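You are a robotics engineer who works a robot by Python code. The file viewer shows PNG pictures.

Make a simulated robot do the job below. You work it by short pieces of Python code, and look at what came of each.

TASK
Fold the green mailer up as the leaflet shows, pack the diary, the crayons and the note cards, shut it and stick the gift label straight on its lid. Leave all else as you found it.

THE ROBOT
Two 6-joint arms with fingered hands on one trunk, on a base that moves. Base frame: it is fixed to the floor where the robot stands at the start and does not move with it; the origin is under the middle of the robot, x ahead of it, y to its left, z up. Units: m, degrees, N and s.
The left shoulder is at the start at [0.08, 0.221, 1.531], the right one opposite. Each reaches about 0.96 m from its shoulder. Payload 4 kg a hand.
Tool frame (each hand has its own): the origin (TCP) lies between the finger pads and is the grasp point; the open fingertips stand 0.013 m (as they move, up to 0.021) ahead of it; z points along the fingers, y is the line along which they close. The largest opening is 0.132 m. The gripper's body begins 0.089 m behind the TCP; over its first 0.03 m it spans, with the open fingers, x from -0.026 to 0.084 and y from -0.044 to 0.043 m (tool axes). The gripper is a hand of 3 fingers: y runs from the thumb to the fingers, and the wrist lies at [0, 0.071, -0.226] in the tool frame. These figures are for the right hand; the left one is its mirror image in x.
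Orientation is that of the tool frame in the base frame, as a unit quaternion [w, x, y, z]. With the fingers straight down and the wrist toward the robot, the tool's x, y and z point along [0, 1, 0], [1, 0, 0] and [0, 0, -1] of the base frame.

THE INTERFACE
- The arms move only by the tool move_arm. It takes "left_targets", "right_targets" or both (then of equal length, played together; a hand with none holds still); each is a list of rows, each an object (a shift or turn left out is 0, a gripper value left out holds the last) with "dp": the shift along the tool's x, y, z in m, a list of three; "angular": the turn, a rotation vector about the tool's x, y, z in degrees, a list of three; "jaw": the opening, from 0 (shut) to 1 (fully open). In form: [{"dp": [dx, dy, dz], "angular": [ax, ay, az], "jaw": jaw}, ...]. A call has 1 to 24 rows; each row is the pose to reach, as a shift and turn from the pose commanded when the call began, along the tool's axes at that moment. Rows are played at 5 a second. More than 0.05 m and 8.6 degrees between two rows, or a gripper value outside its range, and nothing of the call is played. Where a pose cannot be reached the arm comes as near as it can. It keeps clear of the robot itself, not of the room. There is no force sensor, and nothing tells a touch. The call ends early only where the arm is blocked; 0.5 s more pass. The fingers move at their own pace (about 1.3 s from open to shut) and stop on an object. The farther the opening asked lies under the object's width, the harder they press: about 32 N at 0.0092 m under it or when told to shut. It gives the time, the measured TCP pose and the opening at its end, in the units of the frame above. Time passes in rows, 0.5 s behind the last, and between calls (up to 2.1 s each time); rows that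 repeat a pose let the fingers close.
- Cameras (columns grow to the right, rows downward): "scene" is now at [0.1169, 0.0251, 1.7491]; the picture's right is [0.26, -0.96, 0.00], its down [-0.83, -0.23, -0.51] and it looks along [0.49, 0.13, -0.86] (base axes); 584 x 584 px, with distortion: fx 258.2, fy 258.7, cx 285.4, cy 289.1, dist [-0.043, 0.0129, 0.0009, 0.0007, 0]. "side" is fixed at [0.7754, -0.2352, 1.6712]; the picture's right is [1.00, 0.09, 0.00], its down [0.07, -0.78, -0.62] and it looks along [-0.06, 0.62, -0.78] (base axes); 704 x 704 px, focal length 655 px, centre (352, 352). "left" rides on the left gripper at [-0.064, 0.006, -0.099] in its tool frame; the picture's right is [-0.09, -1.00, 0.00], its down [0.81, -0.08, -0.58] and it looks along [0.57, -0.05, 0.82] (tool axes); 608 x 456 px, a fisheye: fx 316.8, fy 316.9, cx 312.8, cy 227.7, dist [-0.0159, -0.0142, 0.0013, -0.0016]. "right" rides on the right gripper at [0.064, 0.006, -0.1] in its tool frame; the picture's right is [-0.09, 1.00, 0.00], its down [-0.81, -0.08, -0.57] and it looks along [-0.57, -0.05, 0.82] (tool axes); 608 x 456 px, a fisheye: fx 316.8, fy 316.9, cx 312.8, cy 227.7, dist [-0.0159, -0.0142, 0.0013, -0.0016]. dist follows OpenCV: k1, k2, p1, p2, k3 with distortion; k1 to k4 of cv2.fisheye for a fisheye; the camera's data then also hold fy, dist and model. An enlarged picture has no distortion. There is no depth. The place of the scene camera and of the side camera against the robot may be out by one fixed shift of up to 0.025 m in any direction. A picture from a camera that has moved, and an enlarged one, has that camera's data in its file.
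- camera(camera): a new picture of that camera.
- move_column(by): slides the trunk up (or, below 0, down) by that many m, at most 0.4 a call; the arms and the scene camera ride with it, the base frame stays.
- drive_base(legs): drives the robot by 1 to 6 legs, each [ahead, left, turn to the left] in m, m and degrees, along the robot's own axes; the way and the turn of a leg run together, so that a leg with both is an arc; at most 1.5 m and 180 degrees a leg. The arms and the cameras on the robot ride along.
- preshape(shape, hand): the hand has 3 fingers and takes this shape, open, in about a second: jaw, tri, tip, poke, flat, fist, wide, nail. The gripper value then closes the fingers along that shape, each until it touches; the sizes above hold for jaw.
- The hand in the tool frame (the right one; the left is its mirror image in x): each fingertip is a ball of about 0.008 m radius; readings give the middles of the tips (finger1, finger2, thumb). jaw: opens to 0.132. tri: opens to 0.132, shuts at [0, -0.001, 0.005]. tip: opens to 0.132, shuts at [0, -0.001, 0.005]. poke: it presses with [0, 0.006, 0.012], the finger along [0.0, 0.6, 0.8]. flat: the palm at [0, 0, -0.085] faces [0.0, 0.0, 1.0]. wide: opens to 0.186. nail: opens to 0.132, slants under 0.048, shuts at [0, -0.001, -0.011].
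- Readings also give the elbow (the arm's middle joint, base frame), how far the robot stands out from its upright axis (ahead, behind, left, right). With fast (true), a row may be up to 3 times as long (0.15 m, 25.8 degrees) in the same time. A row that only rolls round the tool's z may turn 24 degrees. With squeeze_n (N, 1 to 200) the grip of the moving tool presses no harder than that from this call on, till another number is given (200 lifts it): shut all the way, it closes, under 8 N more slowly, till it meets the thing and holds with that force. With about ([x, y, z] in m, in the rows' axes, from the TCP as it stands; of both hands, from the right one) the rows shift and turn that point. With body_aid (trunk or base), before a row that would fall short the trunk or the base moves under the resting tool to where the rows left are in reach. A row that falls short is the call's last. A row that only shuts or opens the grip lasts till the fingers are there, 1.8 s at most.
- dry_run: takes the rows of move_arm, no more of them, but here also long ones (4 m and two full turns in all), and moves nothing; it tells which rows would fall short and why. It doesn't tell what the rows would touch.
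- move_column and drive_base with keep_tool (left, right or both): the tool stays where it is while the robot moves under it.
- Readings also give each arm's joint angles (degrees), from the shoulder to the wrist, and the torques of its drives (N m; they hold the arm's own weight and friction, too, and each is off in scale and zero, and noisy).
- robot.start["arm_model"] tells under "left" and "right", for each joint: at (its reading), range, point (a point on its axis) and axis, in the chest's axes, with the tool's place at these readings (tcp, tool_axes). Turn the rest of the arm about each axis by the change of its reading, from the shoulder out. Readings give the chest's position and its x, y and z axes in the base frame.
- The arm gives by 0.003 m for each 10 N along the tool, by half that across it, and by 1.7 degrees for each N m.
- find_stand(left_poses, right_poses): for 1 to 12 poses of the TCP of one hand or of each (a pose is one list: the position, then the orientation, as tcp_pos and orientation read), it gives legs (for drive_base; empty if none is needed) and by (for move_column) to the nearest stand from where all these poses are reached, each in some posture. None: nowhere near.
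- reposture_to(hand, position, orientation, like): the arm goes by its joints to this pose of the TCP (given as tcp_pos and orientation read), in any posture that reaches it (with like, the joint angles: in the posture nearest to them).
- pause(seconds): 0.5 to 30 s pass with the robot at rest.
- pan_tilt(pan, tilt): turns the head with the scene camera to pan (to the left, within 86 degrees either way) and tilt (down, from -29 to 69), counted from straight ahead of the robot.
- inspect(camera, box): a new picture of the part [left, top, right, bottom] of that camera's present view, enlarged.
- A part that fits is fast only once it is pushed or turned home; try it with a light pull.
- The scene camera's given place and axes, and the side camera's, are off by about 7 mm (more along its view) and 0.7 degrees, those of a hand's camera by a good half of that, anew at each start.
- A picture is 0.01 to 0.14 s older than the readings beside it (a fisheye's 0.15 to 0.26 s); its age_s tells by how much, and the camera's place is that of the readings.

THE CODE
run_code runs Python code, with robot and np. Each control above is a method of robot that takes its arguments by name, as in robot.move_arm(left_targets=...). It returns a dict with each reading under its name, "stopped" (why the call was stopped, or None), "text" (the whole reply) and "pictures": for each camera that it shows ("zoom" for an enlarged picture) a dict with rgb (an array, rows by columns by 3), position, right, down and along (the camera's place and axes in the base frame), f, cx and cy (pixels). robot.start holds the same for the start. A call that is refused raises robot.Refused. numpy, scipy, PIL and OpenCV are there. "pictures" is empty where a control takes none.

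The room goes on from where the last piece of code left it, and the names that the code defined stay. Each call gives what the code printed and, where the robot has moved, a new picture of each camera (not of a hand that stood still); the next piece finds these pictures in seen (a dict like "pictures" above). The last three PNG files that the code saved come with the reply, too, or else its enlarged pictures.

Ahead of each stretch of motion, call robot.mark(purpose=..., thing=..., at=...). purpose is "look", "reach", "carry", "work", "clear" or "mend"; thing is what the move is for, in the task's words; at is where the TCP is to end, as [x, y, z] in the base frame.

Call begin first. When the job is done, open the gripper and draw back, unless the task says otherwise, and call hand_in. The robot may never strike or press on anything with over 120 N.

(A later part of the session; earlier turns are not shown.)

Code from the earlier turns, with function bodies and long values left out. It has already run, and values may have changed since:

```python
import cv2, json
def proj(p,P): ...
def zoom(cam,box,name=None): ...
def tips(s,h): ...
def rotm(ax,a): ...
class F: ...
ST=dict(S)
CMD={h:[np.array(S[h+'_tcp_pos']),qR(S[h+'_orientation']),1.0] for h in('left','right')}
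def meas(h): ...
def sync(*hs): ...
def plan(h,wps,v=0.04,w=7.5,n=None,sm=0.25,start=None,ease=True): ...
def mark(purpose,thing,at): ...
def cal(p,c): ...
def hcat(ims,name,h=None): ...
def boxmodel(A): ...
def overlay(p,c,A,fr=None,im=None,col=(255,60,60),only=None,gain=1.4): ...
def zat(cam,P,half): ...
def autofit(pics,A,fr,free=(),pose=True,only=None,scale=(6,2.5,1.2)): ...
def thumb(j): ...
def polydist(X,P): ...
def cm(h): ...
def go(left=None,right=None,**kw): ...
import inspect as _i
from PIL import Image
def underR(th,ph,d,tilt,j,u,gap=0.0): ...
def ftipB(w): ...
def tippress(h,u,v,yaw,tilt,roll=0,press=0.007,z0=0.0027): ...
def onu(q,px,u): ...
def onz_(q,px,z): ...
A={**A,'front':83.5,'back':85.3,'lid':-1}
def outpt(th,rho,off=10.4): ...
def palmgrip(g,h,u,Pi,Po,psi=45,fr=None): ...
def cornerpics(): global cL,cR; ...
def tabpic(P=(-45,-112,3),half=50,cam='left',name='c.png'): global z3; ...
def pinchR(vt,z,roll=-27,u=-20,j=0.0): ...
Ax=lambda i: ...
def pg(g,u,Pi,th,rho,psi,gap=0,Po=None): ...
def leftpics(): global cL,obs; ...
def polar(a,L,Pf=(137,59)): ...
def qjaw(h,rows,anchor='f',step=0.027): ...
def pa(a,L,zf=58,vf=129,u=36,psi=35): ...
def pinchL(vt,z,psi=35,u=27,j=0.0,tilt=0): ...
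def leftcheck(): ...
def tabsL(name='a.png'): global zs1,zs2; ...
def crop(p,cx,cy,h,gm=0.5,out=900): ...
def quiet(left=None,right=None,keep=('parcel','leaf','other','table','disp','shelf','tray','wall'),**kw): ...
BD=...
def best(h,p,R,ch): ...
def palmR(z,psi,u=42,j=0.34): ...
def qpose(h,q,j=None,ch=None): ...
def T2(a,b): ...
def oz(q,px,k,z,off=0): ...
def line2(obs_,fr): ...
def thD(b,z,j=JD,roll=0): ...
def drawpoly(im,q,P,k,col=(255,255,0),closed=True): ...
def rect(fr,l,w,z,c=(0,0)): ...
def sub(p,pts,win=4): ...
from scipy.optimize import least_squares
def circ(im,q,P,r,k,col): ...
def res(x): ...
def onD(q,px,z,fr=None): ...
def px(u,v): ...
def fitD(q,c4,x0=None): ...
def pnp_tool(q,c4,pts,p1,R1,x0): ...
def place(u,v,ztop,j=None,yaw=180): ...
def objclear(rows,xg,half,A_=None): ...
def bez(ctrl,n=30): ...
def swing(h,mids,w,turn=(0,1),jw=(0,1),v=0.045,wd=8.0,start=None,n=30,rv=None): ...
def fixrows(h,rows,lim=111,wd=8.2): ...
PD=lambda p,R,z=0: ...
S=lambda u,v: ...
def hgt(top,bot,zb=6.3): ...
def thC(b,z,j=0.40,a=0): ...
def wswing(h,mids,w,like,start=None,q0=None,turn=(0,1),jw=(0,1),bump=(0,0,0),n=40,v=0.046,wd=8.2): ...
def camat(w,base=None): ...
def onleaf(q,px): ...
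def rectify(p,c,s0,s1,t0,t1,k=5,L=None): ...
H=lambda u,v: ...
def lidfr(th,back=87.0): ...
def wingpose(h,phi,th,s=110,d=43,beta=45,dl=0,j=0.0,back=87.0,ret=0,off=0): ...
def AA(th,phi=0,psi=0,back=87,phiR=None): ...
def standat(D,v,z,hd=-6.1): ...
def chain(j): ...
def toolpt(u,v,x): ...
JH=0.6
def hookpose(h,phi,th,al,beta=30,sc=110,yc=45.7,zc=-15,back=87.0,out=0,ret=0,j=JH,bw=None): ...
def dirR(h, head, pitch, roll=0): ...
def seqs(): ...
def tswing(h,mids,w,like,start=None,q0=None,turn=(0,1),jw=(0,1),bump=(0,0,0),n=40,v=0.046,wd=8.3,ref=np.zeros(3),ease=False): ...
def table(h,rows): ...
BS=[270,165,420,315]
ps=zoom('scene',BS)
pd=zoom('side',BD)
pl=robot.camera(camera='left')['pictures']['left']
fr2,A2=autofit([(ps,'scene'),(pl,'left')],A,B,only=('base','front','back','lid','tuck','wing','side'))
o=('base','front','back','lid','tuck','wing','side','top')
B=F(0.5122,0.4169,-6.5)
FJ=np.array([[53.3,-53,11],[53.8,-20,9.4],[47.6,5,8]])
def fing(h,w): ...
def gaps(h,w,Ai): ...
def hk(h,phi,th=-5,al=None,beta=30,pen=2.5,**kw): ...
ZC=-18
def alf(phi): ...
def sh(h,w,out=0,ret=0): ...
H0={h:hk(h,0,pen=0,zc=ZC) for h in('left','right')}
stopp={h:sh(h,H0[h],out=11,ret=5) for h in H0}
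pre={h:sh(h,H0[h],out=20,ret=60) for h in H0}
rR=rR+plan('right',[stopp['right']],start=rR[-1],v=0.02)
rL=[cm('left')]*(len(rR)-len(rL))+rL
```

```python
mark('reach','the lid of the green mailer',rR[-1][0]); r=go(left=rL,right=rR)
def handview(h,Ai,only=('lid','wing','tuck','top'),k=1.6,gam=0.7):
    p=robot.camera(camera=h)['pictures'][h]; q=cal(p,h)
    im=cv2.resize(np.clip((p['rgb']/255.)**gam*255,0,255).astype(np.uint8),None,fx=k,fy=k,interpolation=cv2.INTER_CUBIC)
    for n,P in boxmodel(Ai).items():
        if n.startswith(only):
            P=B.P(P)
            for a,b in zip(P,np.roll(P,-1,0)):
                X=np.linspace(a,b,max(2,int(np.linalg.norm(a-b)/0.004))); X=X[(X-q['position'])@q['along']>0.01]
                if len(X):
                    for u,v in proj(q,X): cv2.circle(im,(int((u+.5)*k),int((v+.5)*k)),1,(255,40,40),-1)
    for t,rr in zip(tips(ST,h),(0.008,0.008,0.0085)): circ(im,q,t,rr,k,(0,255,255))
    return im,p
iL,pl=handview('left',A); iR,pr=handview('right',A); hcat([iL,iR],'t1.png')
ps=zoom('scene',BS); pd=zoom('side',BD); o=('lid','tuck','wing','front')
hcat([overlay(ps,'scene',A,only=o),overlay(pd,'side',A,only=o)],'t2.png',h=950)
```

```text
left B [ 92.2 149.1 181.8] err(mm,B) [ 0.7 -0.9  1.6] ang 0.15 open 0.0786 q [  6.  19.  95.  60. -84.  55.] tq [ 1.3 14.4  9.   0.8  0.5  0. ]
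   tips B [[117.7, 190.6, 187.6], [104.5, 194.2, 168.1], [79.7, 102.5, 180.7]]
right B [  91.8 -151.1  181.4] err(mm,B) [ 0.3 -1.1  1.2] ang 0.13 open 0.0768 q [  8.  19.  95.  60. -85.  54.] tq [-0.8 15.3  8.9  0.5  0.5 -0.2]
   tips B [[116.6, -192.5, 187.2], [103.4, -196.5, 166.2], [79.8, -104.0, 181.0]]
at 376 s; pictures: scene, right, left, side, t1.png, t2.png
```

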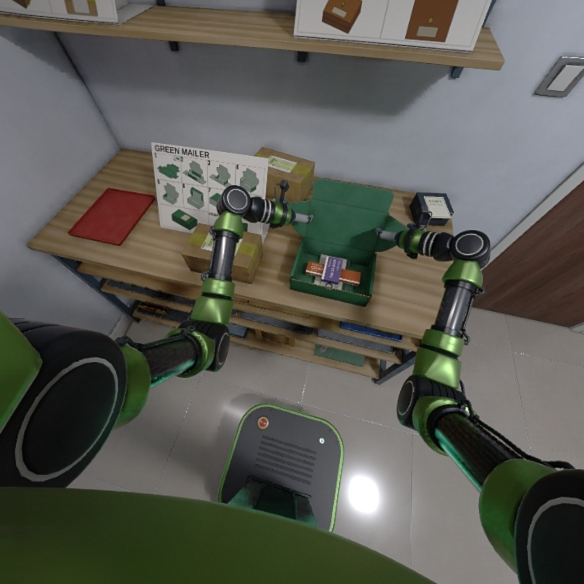

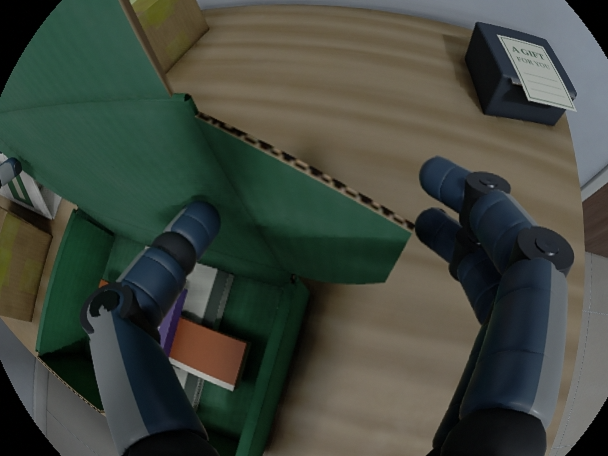

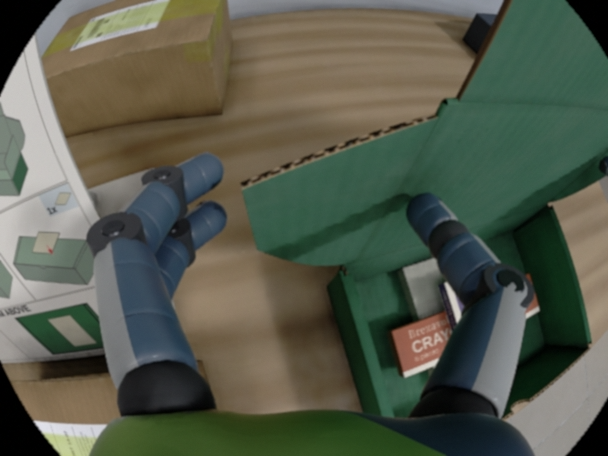

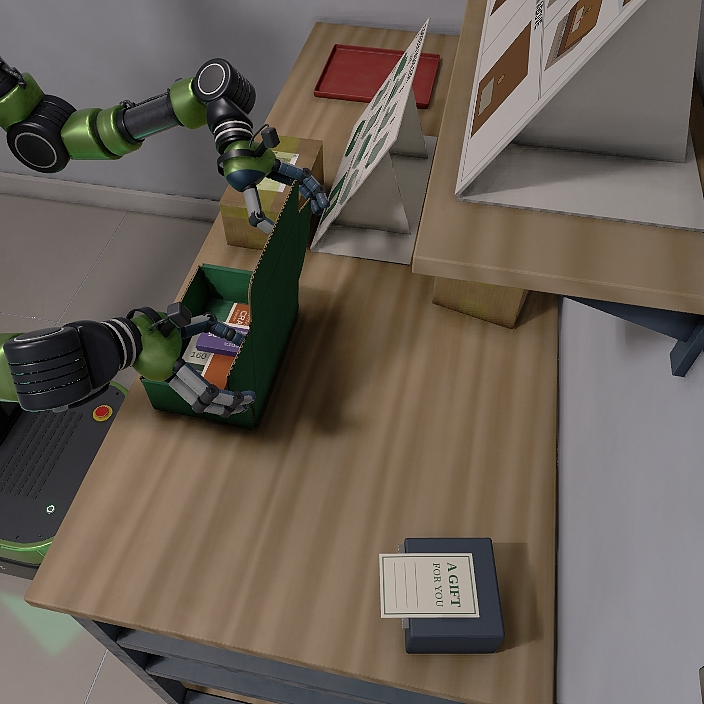

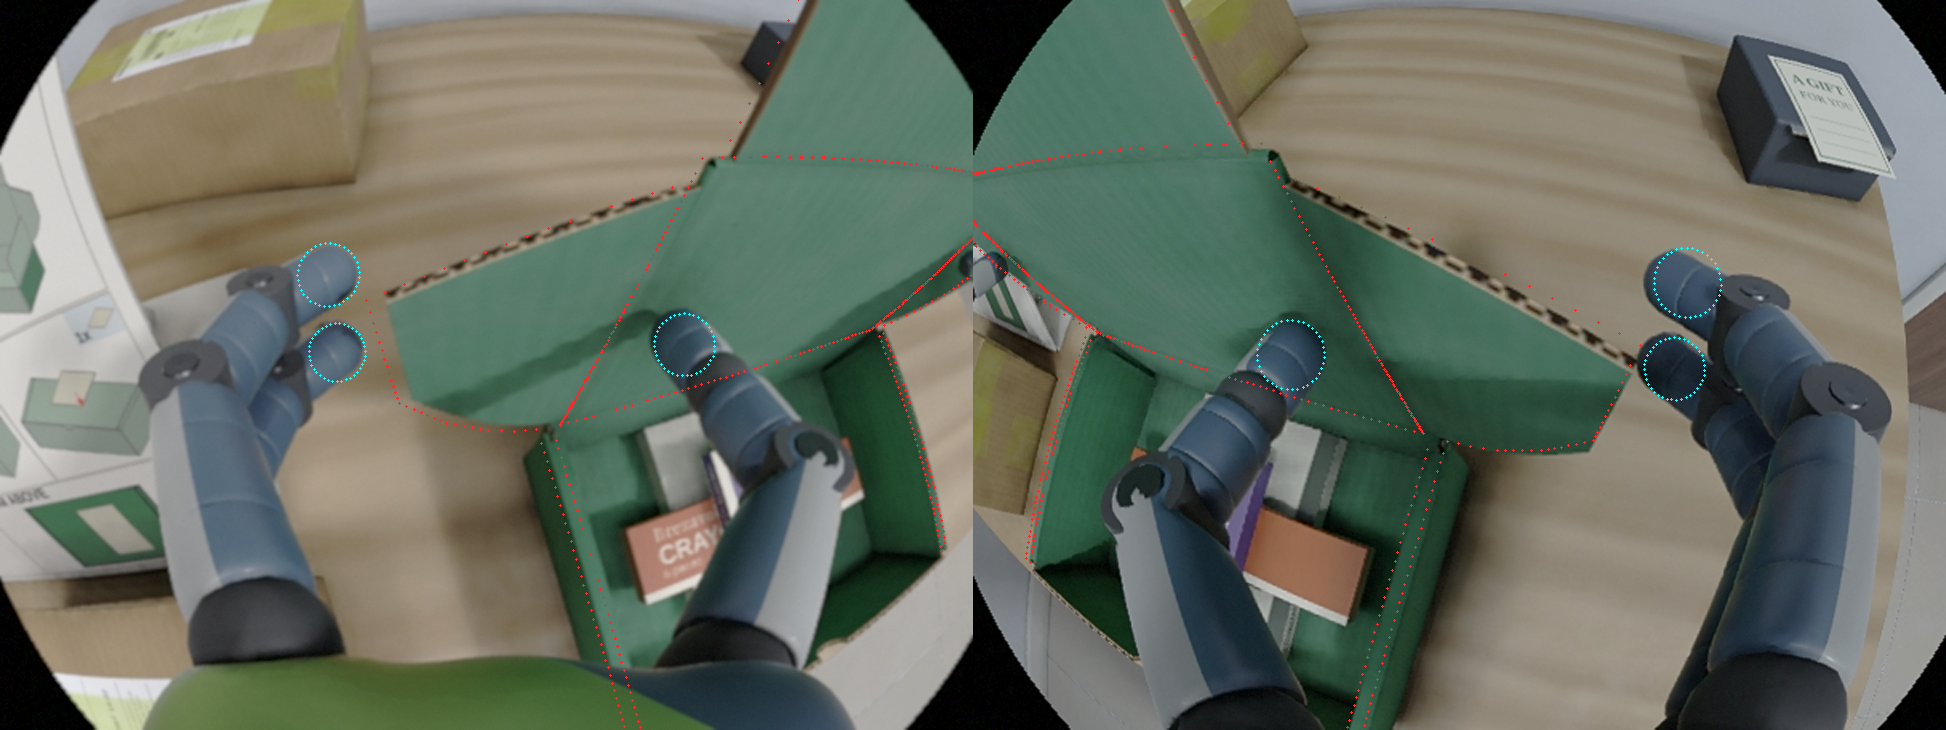

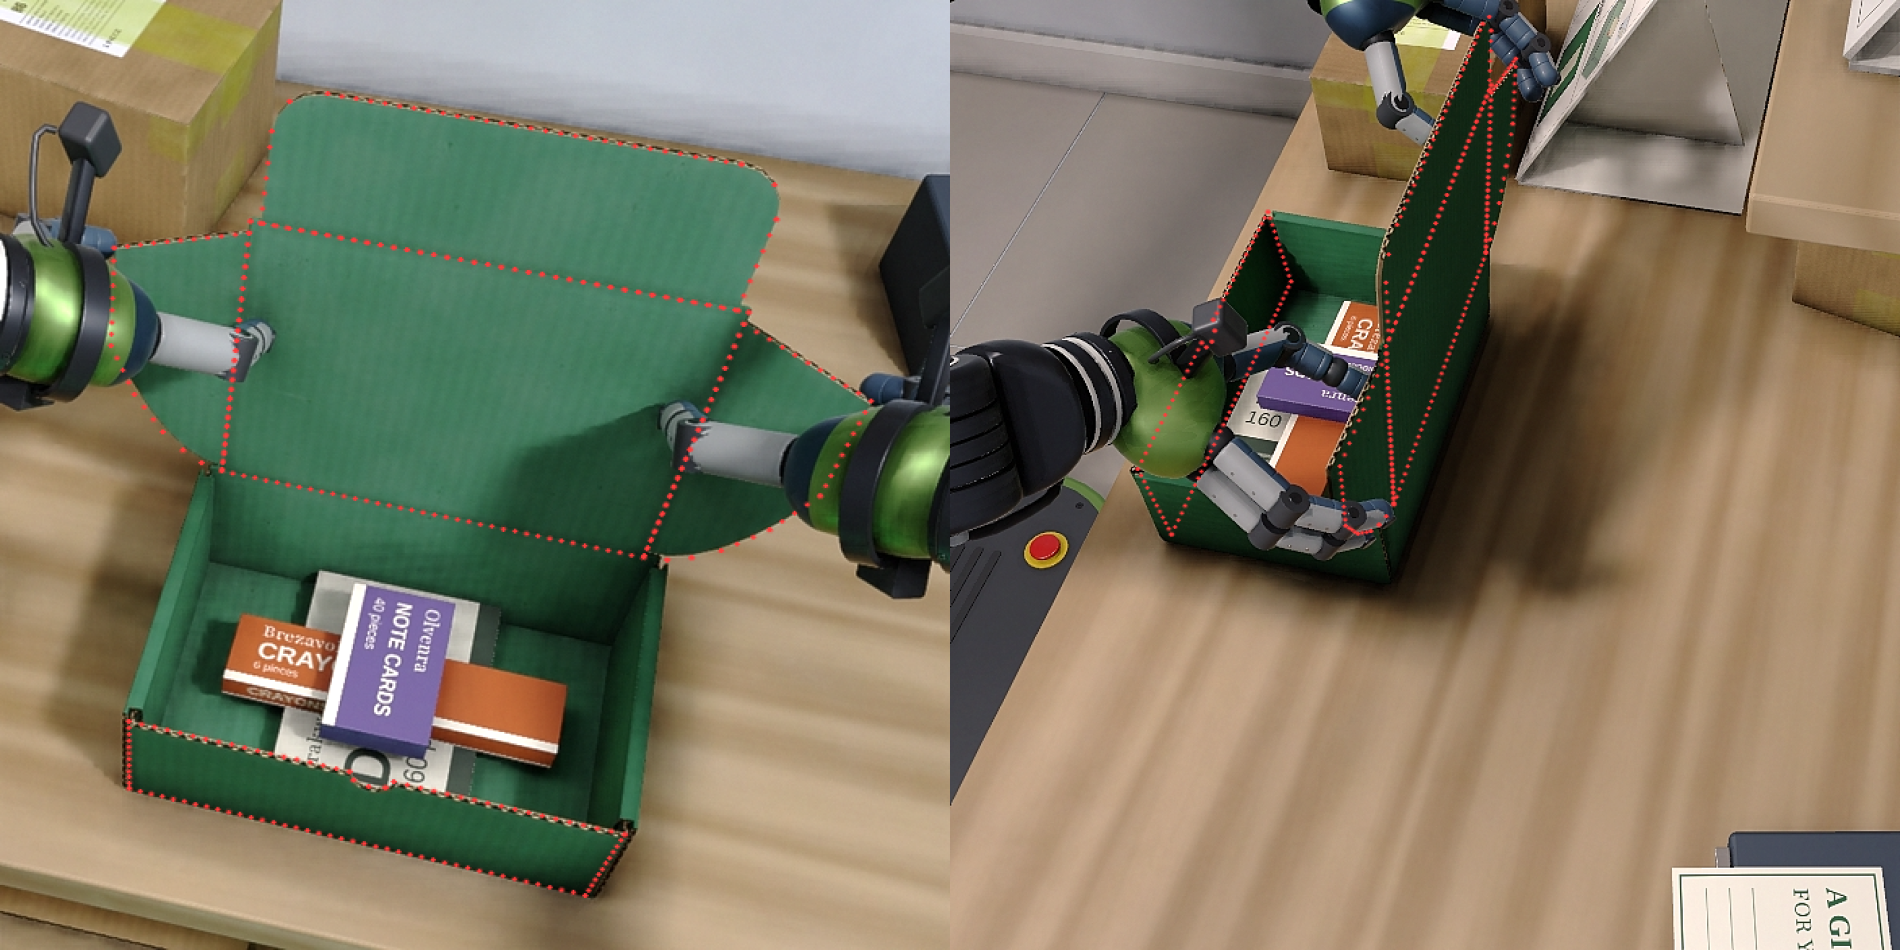

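```python
def wpt(g,s,d,phi,th=-5):
    Hh,es,en=lidfr(th); ev=np.array([0,g,0.]); f=np.radians(phi); return Hh+115.2*ev+s*es+d*(np.cos(f)*ev+np.sin(f)*en)
obs={'left':(pl,1,[(714,160),(697,187),(386,295),(411,403),(553,428)],(880,326),[(327,274),(336,353),(685,344)]),
     'right':(pr,-1,[(301,152),(314,183),(663,366),(617,451),(470,441)],(127,332),[(708,282),(700,366),(315,353)])}
OFF={}
for h,(p,g,pts,far,tp) in obs.items():
    q=cal(p,h); U=(np.array(pts+[far])+0.5)/1.6-0.5; UT=(np.array(tp)+0.5)/1.6-0.5
    def f(x):
        P=np.array([wpt(g,159.5,0,0,x[5]),wpt(g,153,1,x[3],x[5]),wpt(g,130,x[4],x[3],x[5]),wpt(g,70,x[4],x[3],x[5]),wpt(g,1.5,2,x[3],x[5]),wpt(-g,1.5,2,0,x[5])])+x[:3]
        return np.r_[(proj(q,B.P(P/1000))-U).ravel(),x[:3]*0.1,(x[5]+5)*0.5]
    s=least_squares(f,[0,0,0,0,66,-5]); x=s.x
    T=tips(ST,h); T=T[[0,1,2]] if np.linalg.norm(proj(q,T[0])-UT[0])<np.linalg.norm(proj(q,T[1])-UT[0]) else T[[1,0,2]]
    s2=least_squares(lambda d:np.r_[(proj(q,T+B.R@d/1000)-UT).ravel(),d*0.2],[0,0,0])
    err=B.R.T@(meas(h)[0]-CMD[h][0])*1000
    E=wpt(g,105,x[4],x[3],x[5])+x[:3]-s2.x-err
    print(h,'shift',x[:3].round(1),'phi',x[3].round(1),'depth',x[4].round(1),'th',x[5].round(1),'res',np.abs(s.fun).max().round(1),'tipshift',s2.x.round(1),'err',err.round(1),'edge vs model(0 deg), in CMD terms',(E-wpt(g,105,66,0)).round(1),'hinge',(wpt(g,105,0,0,x[5])+x[:3]-s2.x-err-wpt(g,105,0,0)).round(1))
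```

```text
left shift [-2.3  3.5  5.7] phi -3.0 depth 58.2 th -3.8 res 1.2 tipshift [-0.1  0.3  0.6] err [ 0.7 -0.9  1.6] edge vs model(0 deg), in CMD terms [-2.3 -3.8  3.4] hinge [-5.3  4.1  3.6]
right shift [-1.2 -7.8  4. ] phi 7.6 depth 57.5 th -3.3 res 2.9 tipshift [ 0.4  1.1 -0.3] err [ 0.3 -1.1  1.2] edge vs model(0 deg), in CMD terms [-12.5   1.2   3.8] hinge [-4.9 -7.8  3.3]
at 376 s; pictures: none, as the robot has not moved
```

```python
ims=[];Z={}
for nm,c,P,hf in(('sL','scene',wpt(1,105,55,0),22),('sR','scene',wpt(-1,105,55,6),22),('dL','side',wpt(1,105,55,0),45),('dR','side',wpt(-1,105,55,6),45)):
    p=zat(c,B.P(P/1000),hf); q=cal(p,c); Z[nm]=q; k=700/p['rgb'].shape[0]
    im=cv2.resize(np.clip((p['rgb']/255.)**0.7*255,0,255).astype(np.uint8),(700,700),interpolation=cv2.INTER_CUBIC)
    M=boxmodel(A); drawpoly(im,q,B.P(M['wing'+nm[1]]),k,(255,40,40))
    for t,rr in zip(tips(ST,'left' if nm[1]=='L' else 'right'),(0.008,0.008,0.0085)): circ(im,q,t,rr,k,(0,255,255))
    ims.append(im)
Image.fromarray(np.vstack([np.hstack(ims[:2]),np.hstack(ims[2:])])).save('t1.png')
```

```text
at 376 s; pictures: t1.png
```

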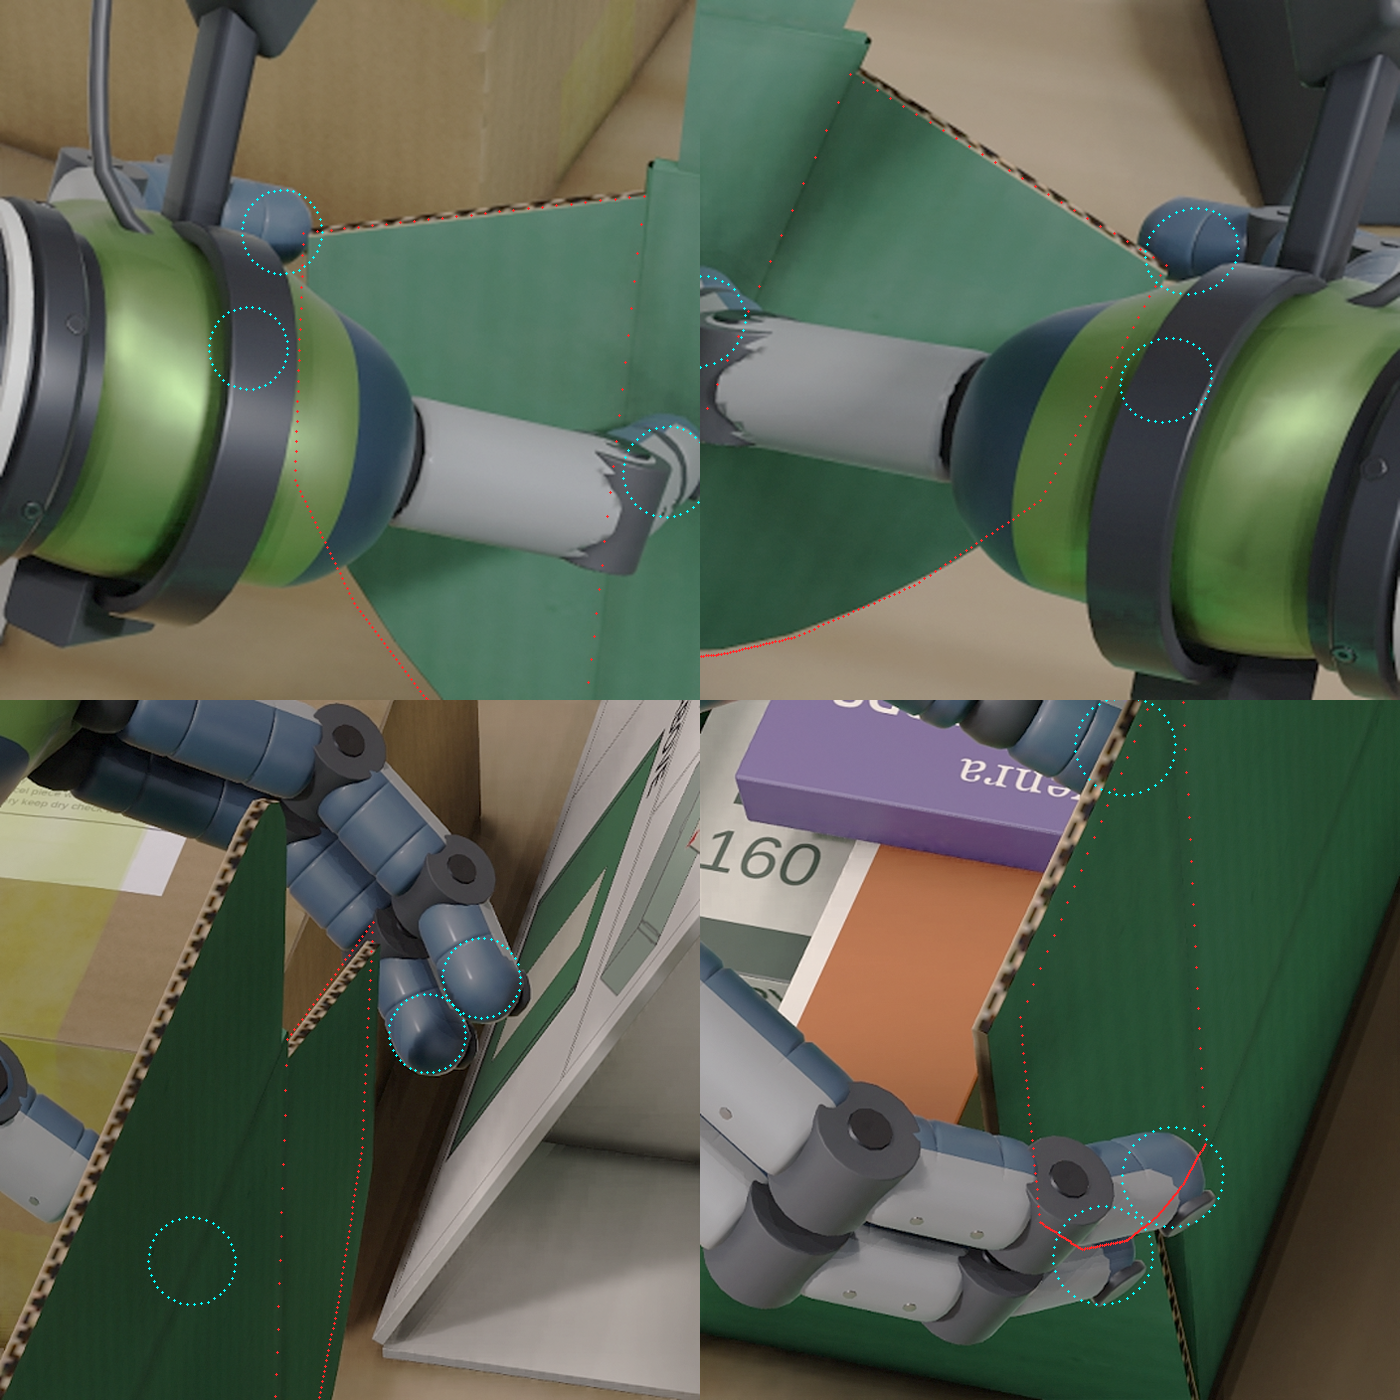

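```python
DV={'left':-3.3,'right':-1.2}
PH=[(4,0.3),(10,1.2),(17,2.2),(25,3),(33,3),(42,3),(51,3),(60,3),(69,3),(78,3),(86,3),(92,3),(95,3)]
rw={h:[sh(h,H0[h],out=4+DV[h],ret=1)]+[sh(h,hk(h,f,pen=p_,zc=ZC),out=DV[h]) for f,p_ in PH] for h in DV}
ok=quiet(left=rw['left'],right=rw['right'],A_=lambda i:AA(-5,([0]+[f for f,_ in PH])[i]),keep=('other','parcel','leaf','tuck','top','side','lid'),thr=0.01)
if ok:
    mark('work','the wings of the lid',rw['left'][-1][0]); r=go(left=rw['left'],right=rw['right'])
A1=AA(-5,93)
iL,pl=handview('left',A1); iR,pr=handview('right',A1); hcat([iL,iR],'t1.png')
ps=zoom('scene',BS); pd=zoom('side',BD)
hcat([overlay(ps,'scene',A1,only=o),overlay(pd,'side',A1,only=o)],'t2.png',h=950); print(ST['left_fingertips'],ST['right_fingertips'])
```

```text
left 14 rows; min margin 32 err 0.0 min elbow 94.0 max step 8.0 end [-12.   8. 110.  33. -63.  82.]
right 14 rows; min margin 31 err 0.0 min elbow 94.0 max step 7.0 end [-11.   8. 110.  34. -64.  81.]
  near {'l:ttip/lid': (0, 1), 'r:ttip/lid': (0, 1), 'l:thumb/other': (-3, 13), 'r:thumb/other': (-3, 13)}
left B [ 44.3  68.5 185. ] err(mm,B) [-0.2  1.3  3.2] ang 0.5 open 0.0783 q [-12.   8. 110.  34. -63.  81.] tq [-3.1 11.6  8.   1.5  0.4 -0.1]
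   tips B [[55.3, 116.1, 191.4], [41.1, 114.6, 172.2], [47.3, 20.4, 182.9]]
right B [ 45.8 -72.5 182.3] err(mm,B) [ 1.3 -3.2  0.5] ang 0.21 open 0.0794 q [-10.   8. 110.  35. -64.  80.] tq [-4.9 12.4  8.6  1.9  0.3 -0.1]
   tips B [[56.8, -122.6, 188.8], [42.9, -120.9, 169.7], [49.3, -25.6, 180.6]]
[[-0.0119, 0.0476, 0.0053], [0.012, 0.0462, 0.0047], [0.0004, -0.0481, 0.0036]] [[0.0119, 0.05, 0.0055], [-0.0118, 0.0484, 0.0051], [0.0004, -0.0469, 0.0037]]
at 380 s; pictures: scene, right, left, side, t1.png, t2.png
```

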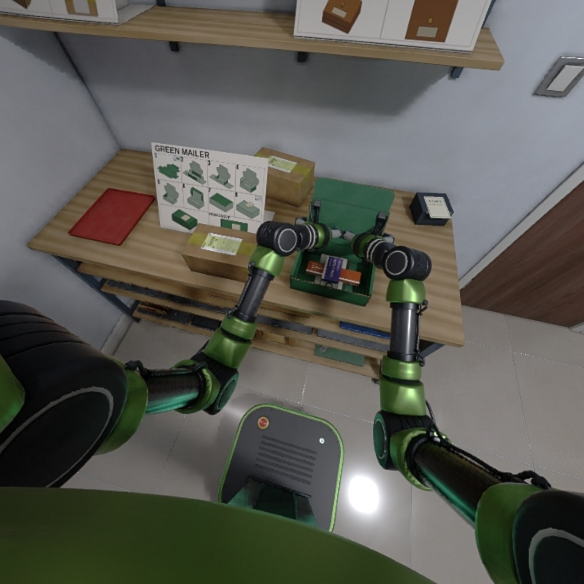

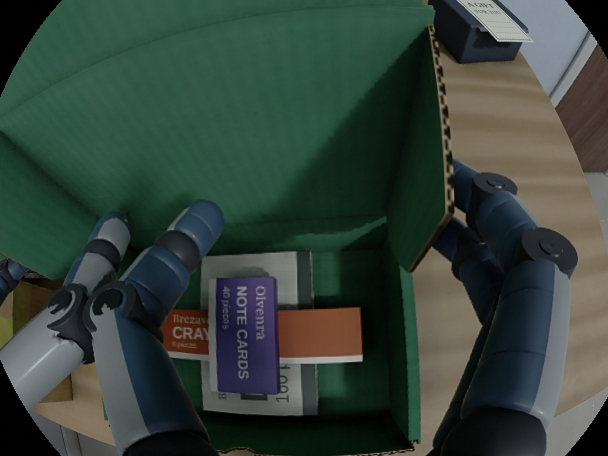

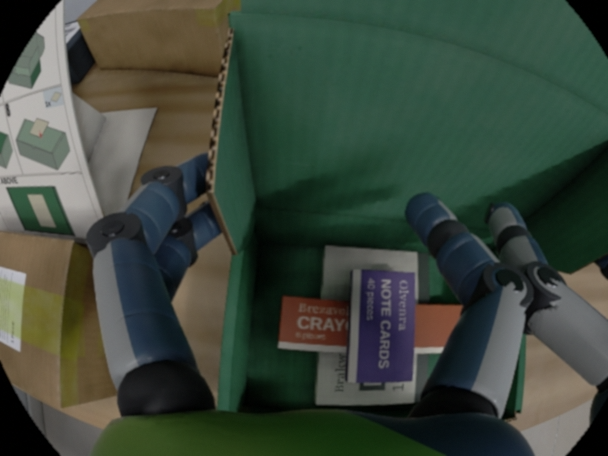

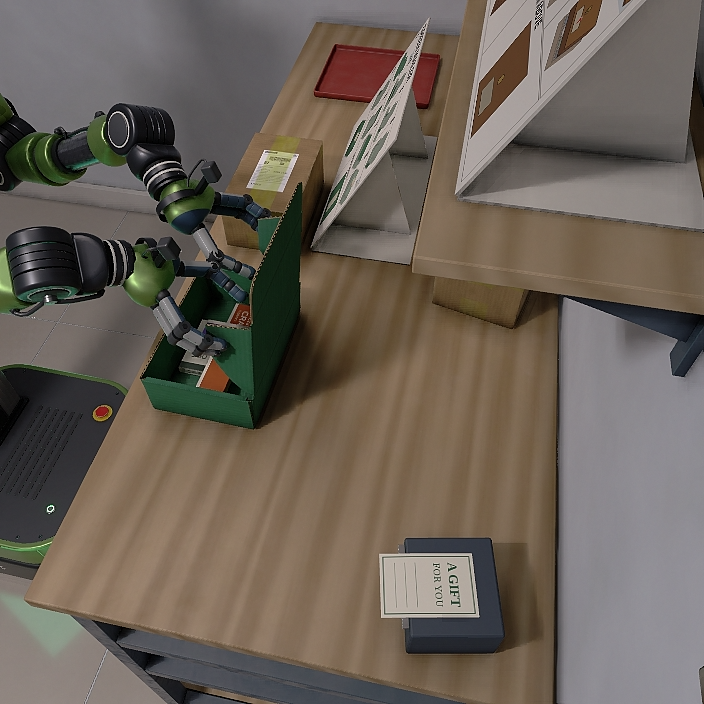

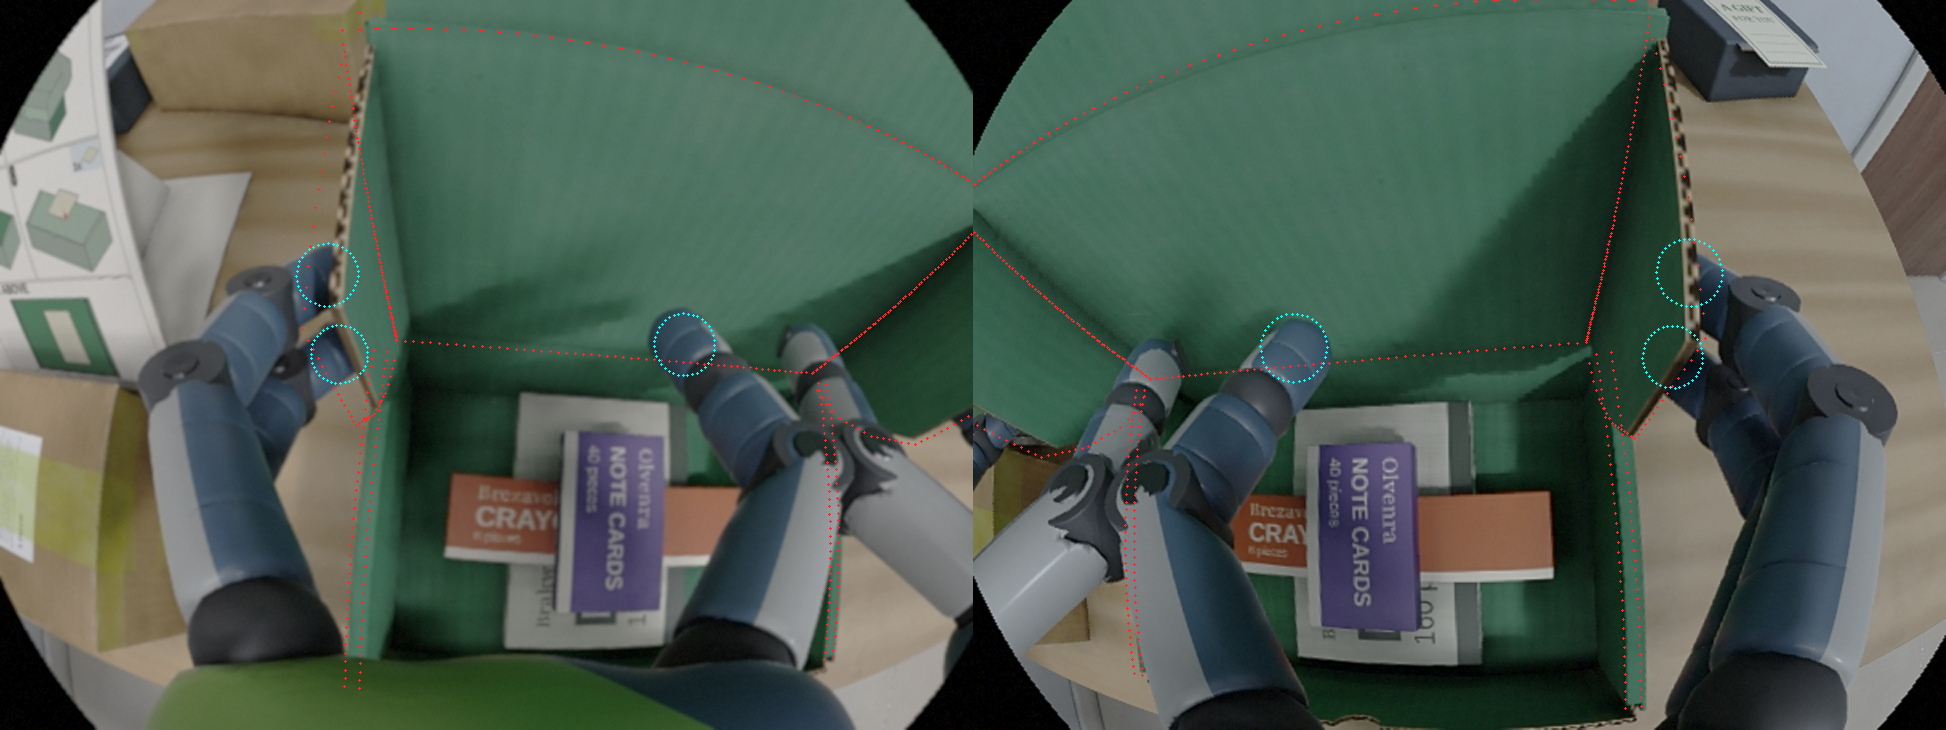

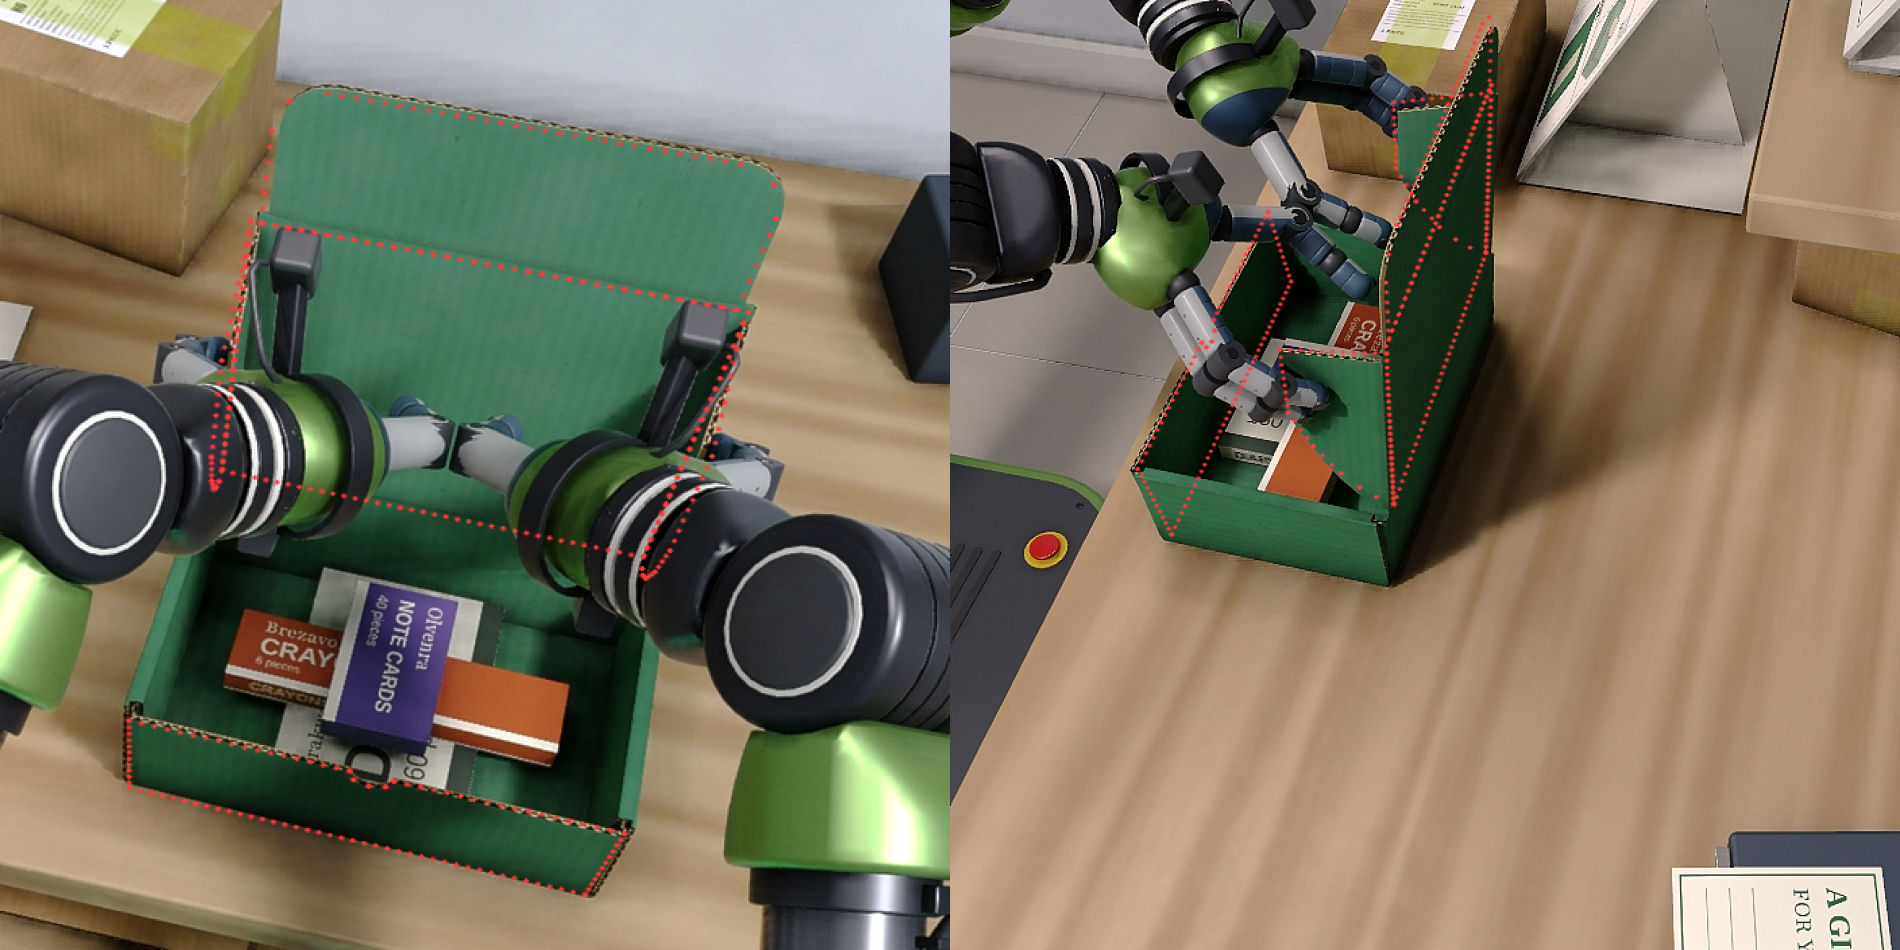

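```python
A=AA(-5.5,96,phiR=95); oo=('base','front','back','lid','tuck','wing','side')
fr2,A2=autofit([(ps,'scene')],A,B,only=('base','front','side','lid','tuck'))
fr3,A3=autofit([(ps,'scene'),(pl,'left'),(pr,'right')],A,fr2,free=('lid','wingL','wingR'),only=oo)
fr4,A4=autofit([(ps,'scene'),(pd,'side')],A,fr2,free=('lid','wingL','wingR'),only=oo)
print(B.inv(fr2.o)*1000,B.inv(fr3.o)*1000,B.inv(fr4.o)*1000)
Bold=B; B=fr3
iL,pl=handview('left',A3); iR,pr=handview('right',A3); hcat([iL,iR],'t1.png')
for h in('left','right'):
    Hh,es,en=lidfr(A3['lid']-3); T=B.inv(tips(ST,h))*1000-Hh; print(h,[(round(t@es),round(t@en),round(t[1],1)) for t in T])
B=Bold
```

```text
fit [0.5133 0.417  0.8012] -7.18 {} inl 0.62
fit [0.5148 0.4137 0.8012] -8.37 {'lid': np.float64(-1.3), 'wingL': np.float64(97.0), 'wingR': np.float64(100.7)} inl 0.32
fit [0.5137 0.4123 0.8012] -8.1 {'lid': np.float64(-2.5), 'wingL': np.float64(79.9), 'wingR': np.float64(103.2)} inl 0.49
[1.0751974  0.27203004 0.        ] [ 2.9626821  -2.87725212  0.        ] [ 1.98110821 -4.44874476  0.        ]
left [(112, 46, np.float64(120.7)), (91, 58, np.float64(118.6)), (103, 50, np.float64(24.7))]
right [(110, 36, np.float64(-117.9)), (89, 49, np.float64(-116.6)), (101, 46, np.float64(-21.2))]
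at 380 s; pictures: t1.png
```

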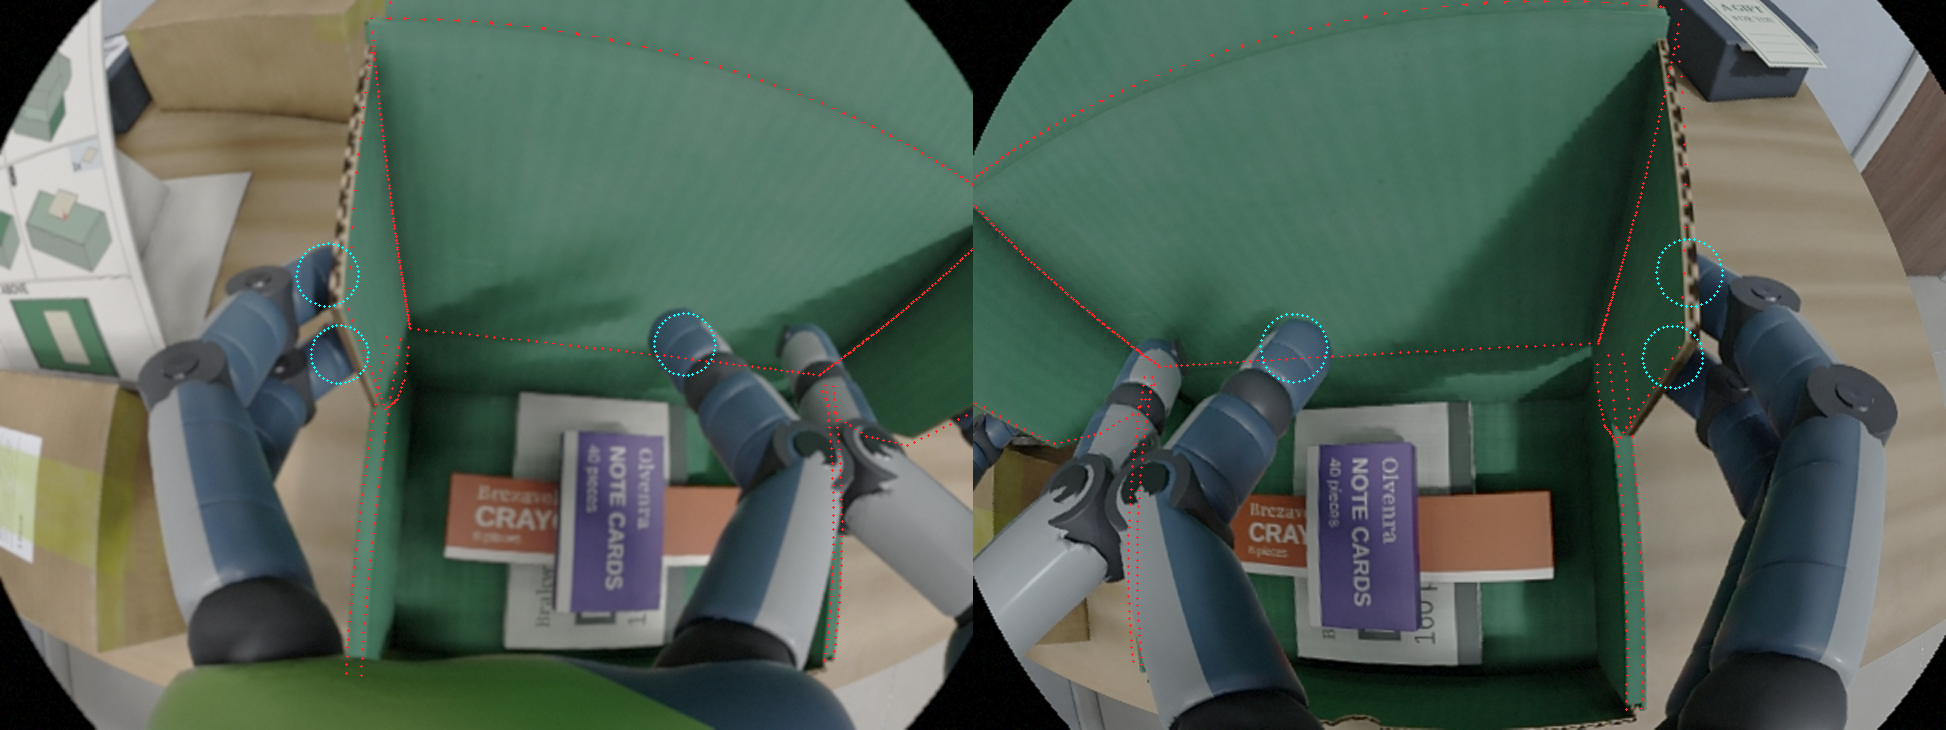

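```python
B=F(0.5135,0.4155,-7.3)
def drag(h,th,th0=-5.5,w0=None):
    g=1 if h=='left' else -1; Hh=B.P(lidfr(0)[0]/1000); ax=B.R@np.array([0,-1.,0]); t=(th-th0)/(48-th0)
    off=np.array([0,0.0476,0.005]); P=w0[0]+w0[1]@off; P=Hh+rotm(ax,np.radians(th-th0))@(P-Hh)
    rot=np.interp(th-th0,[0,15,35,54],[0,14,23,26]); R=rotm([0,0,1],np.radians(-g*10*min(1,t*1.6)))@rotm(ax,np.radians(rot))@w0[1]
    P=P+B.R@np.array([0,g*0.001*min(1,t*2),0])
    return [P-R@off,R,w0[2]]
TH=[-3.5,0.5,5.5,11,17,23,29,35,40.5,45,48]
w0={h:cm(h) for h in DV}; rw={h:[drag(h,t,w0=w0[h]) for t in TH] for h in DV}
table('left',rw['left']); table('right',rw['right'])
quiet(left=rw['left'],right=rw['right'],A_=lambda i:AA(TH[i],95),keep=('',),thr=0.012)
```

```text
[ 38.  69. 180.] [-12.   7. 110.  35. -61.  79.] 57 0.6
[ 30.  69. 177.] [-12.   4. 111.  37. -57.  74.] 61 0.6
[ 20.  70. 172.] [-12.   0. 111.  42. -52.  66.] 65 0.6
[ 10.  70. 165.] [-11.  -3. 111.  48. -48.  56.] 70 0.6
[ -0.  71. 158.] [-10.  -5. 110.  55. -47.  48.] 72 0.6
[-10.  71. 149.] [ -9.  -7. 109.  61. -46.  39.] 75 0.6
[-18.  71. 140.] [ -8.  -8. 107.  68. -46.  30.] 78 0.6
[-24.  71. 130.] [ -9. -10. 106.  71. -44.  26.] 79 0.6
[-28.  71. 120.] [ -9. -10. 104.  74. -43.  22.] 80 0.6
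[-31.  71. 112.] [ -9. -11. 103.  77. -42.  18.] 80 0.6
[-33.  71. 106.] [ -9. -11. 102.  79. -42.  15.] 81 0.6
[ 40. -68. 180.] [-11.   7. 111.  35. -62.  78.] 57 0.6
[ 32. -68. 177.] [-11.   4. 112.  38. -58.  73.] 61 0.6
[ 22. -68. 172.] [-10.   0. 112.  42. -53.  65.] 65 0.6
[ 12. -69. 166.] [-10.  -3. 112.  49. -49.  56.] 70 0.6
[  2. -69. 158.] [ -9.  -5. 111.  54. -48.  48.] 72 0.6
[ -8. -70. 150.] [ -8.  -7. 110.  61. -47.  39.] 75 0.6
[-16. -70. 141.] [ -7.  -9. 108.  67. -47.  30.] 78 0.6
[-22. -70. 131.] [ -7. -10. 107.  70. -45.  26.] 79 0.6
[-27. -70. 122.] [ -7. -11. 106.  73. -44.  22.] 80 0.6
[-30. -70. 114.] [ -7. -11. 104.  76. -43.  18.] 80 0.6
[-32. -70. 108.] [ -7. -12. 103.  78. -43.  16.] 81 0.6
Traceback (most recent call last):
  File "code75", line 19, in safe
    def safe(left=None,right=None,**kw): return audit(left,right,**kw) and dry(left,right)
                                                ~~~~~^^^^^^^^^^^^^^^^^
  File "code56", line 9, in audit
    Ai=A_(i) if callable(A_) else (A if A_ is None else A_); M={k:(fr or B).P(P) for k,P in boxmodel(Ai).items()}
                                                                                            ~~~~~~~~^^^^
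  File "code24", line 10, in boxmodel
    add('base',I,[(-81.5,-126),(81.5,-126),(81.5,126),(-81.5,126)])
    ~~~^^^^^^^^^^^^^^^^^^^^^^^^^^^^^^^^^^^^^^^^^^^^^^^^^^^^^^^^^^^^
  File "code24", line 9, in add
    P=np.c_[np.array(poly,float),np.zeros(len(poly)),np.ones(len(poly))]; out[n]=(P@M.T)[:,:3]/1000+[0,0,TH]; T[n]=M
                                                                                 ~~~~~~~~~~~~~~~~~~^~~~~~~~~
ValueError: setting an array element with a sequence. The requested array has an inhomogeneous shape after 1 dimensions. The detected shape was (3,) + inhomogeneous part.
at 380 s; pictures: none, as the robot has not moved
```

```python
THS=list(TH); TH=0.0014
import types,dis,builtins
def gl(f):
    out=set()
    def rec(c):
        for i in dis.get_instructions(c):
            if i.opname=='LOAD_GLOBAL': out.add(i.argval)
        for k in c.co_consts:
            if isinstance(k,types.CodeType): rec(k)
    rec(f.__code__); return out
use={}
for n,f in list(globals().items()):
    if isinstance(f,types.FunctionType) and f.__code__.co_filename.startswith('code') and int(f.__code__.co_filename[4:] or 0)<245:
        for g_ in gl(f):
            v=globals().get(g_)
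            if not hasattr(builtins,g_) and not isinstance(v,types.ModuleType) and not (isinstance(v,types.FunctionType) and v.__code__.co_filename.startswith('code') and int(v.__code__.co_filename[4:])<245): use.setdefault(g_,[]).append(n)
print({k:v[:4] for k,v in use.items()})
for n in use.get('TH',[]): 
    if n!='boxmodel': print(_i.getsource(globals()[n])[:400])
```

```text
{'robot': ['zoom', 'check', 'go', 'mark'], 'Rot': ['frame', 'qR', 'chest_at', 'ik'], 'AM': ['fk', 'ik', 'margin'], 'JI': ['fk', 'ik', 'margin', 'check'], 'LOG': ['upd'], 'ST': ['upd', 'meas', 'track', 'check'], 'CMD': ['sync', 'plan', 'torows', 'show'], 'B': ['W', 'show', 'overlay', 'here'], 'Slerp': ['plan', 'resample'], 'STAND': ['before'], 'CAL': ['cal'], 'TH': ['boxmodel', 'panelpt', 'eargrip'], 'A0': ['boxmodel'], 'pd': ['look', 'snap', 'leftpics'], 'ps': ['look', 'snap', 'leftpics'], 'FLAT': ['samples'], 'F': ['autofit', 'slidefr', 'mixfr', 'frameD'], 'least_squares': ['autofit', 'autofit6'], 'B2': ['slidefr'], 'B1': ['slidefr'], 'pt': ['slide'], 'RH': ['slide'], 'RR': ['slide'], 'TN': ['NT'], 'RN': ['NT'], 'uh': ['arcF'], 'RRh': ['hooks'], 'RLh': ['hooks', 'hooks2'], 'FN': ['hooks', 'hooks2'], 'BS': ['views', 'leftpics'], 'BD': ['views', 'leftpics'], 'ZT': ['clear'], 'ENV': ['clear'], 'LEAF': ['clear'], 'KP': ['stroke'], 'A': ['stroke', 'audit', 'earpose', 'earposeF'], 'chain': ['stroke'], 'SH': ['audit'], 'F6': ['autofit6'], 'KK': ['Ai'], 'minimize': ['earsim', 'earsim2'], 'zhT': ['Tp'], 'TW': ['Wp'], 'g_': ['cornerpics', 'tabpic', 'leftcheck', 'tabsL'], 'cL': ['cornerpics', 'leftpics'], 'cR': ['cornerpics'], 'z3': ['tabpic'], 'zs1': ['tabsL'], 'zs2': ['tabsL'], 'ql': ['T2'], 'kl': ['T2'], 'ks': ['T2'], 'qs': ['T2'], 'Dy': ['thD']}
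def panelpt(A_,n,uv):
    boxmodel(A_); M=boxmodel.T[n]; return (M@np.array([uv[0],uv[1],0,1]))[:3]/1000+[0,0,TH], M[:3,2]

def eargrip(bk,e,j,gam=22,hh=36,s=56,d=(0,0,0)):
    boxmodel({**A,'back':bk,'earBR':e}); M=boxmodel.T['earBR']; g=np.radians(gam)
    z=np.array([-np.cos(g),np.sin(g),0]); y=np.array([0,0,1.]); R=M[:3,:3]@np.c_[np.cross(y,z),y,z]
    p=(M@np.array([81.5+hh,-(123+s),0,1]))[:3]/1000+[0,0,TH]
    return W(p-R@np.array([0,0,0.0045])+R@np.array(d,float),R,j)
at 380 s; pictures: none, as the robot has not moved
```

```python
print(boxmodel(AA(0))['lid'][0]*1000,lidfr(0)[0])
ok=quiet(left=rw['left'],right=rw['right'],A_=lambda i:AA(THS[i],95),keep=('',),thr=0.012)
if ok:
    mark('work','the lid',rw['left'][-1][0]); r=go(left=rw['left'],right=rw['right'])
A1=AA(46,94)
iL,pl=handview('left',A1); iR,pr=handview('right',A1); hcat([iL,iR],'t1.png')
ps=zoom('scene',BS); pd=zoom('side',BD)
hcat([overlay(ps,'scene',A1,only=o),overlay(pd,'side',A1,only=o)],'t2.png',h=950); print(ST['left_fingertips'],ST['right_fingertips'])
```

```text
[  85.4513647  -115.2          76.79652987] [85.4513647   0.         76.79652987]
left 11 rows; min margin 36 err 0.0 min elbow 102.0 max step 9.0 end [ -9. -11. 102.  79. -42.  15.]
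right 11 rows; min margin 35 err 0.0 min elbow 103.0 max step 9.0 end [ -7. -12. 103.  78. -43.  16.]
  near {'l:fing/wingL': (2, 0), 'l:ftip/wingL': (-4, 0), 'l:ttip/other': (22, 0), 'l:thumb/other': (-2, 0), 'r:fing/wingR': (1, 0), 'r:ftip/wingR': (-6, 0), 'r:ttip/other': (22, 0), 'r:thumb/other': (-2, 0), 'l:fing/earFL': (12, 10), 'l:fing/sideL': (9, 10), 'l:ftip/sideL': (9, 10), 'l:fing/innerL': (10, 10), 'l:ftip/innerL': (7, 10), 'r:fing/sideR': (12, 10), 'r:ftip/sideR': (12, 10), 'r:ftip/innerR': (10, 10)}
left B [-31.6  69.9 106.5] err(mm,B) [ 1.2 -1.5  0.1] ang 0.32 open 0.0791 q [ -9. -10. 102.  79. -42.  15.] tq [ 1.2  6.4 10.6  0.7  0.2 -0.1]
   tips B [[-17.5, 115.1, 117.1], [-21.6, 116.8, 93.7], [-35.1, 20.7, 106.4]]
right B [-30.  -69.8 109. ] err(mm,B) [2.1 0.3 0.6] ang 0.3 open 0.0788 q [ -7. -11. 103.  78. -43.  16.] tq [-0.4  6.   9.3  0.3  0.2 -0.2]
   tips B [[-14.6, -114.8, 119.9], [-17.3, -115.9, 96.5], [-34.9, -20.3, 108.2]]
[[-0.0119, 0.0467, 0.005], [0.0118, 0.048, 0.0044], [-0.0002, -0.0492, 0.0044]] [[0.012, 0.047, 0.0052], [-0.0116, 0.0477, 0.0061], [-0.0002, -0.0495, 0.0042]]
at 383 s; pictures: scene, right, left, side, t1.png, t2.png
```

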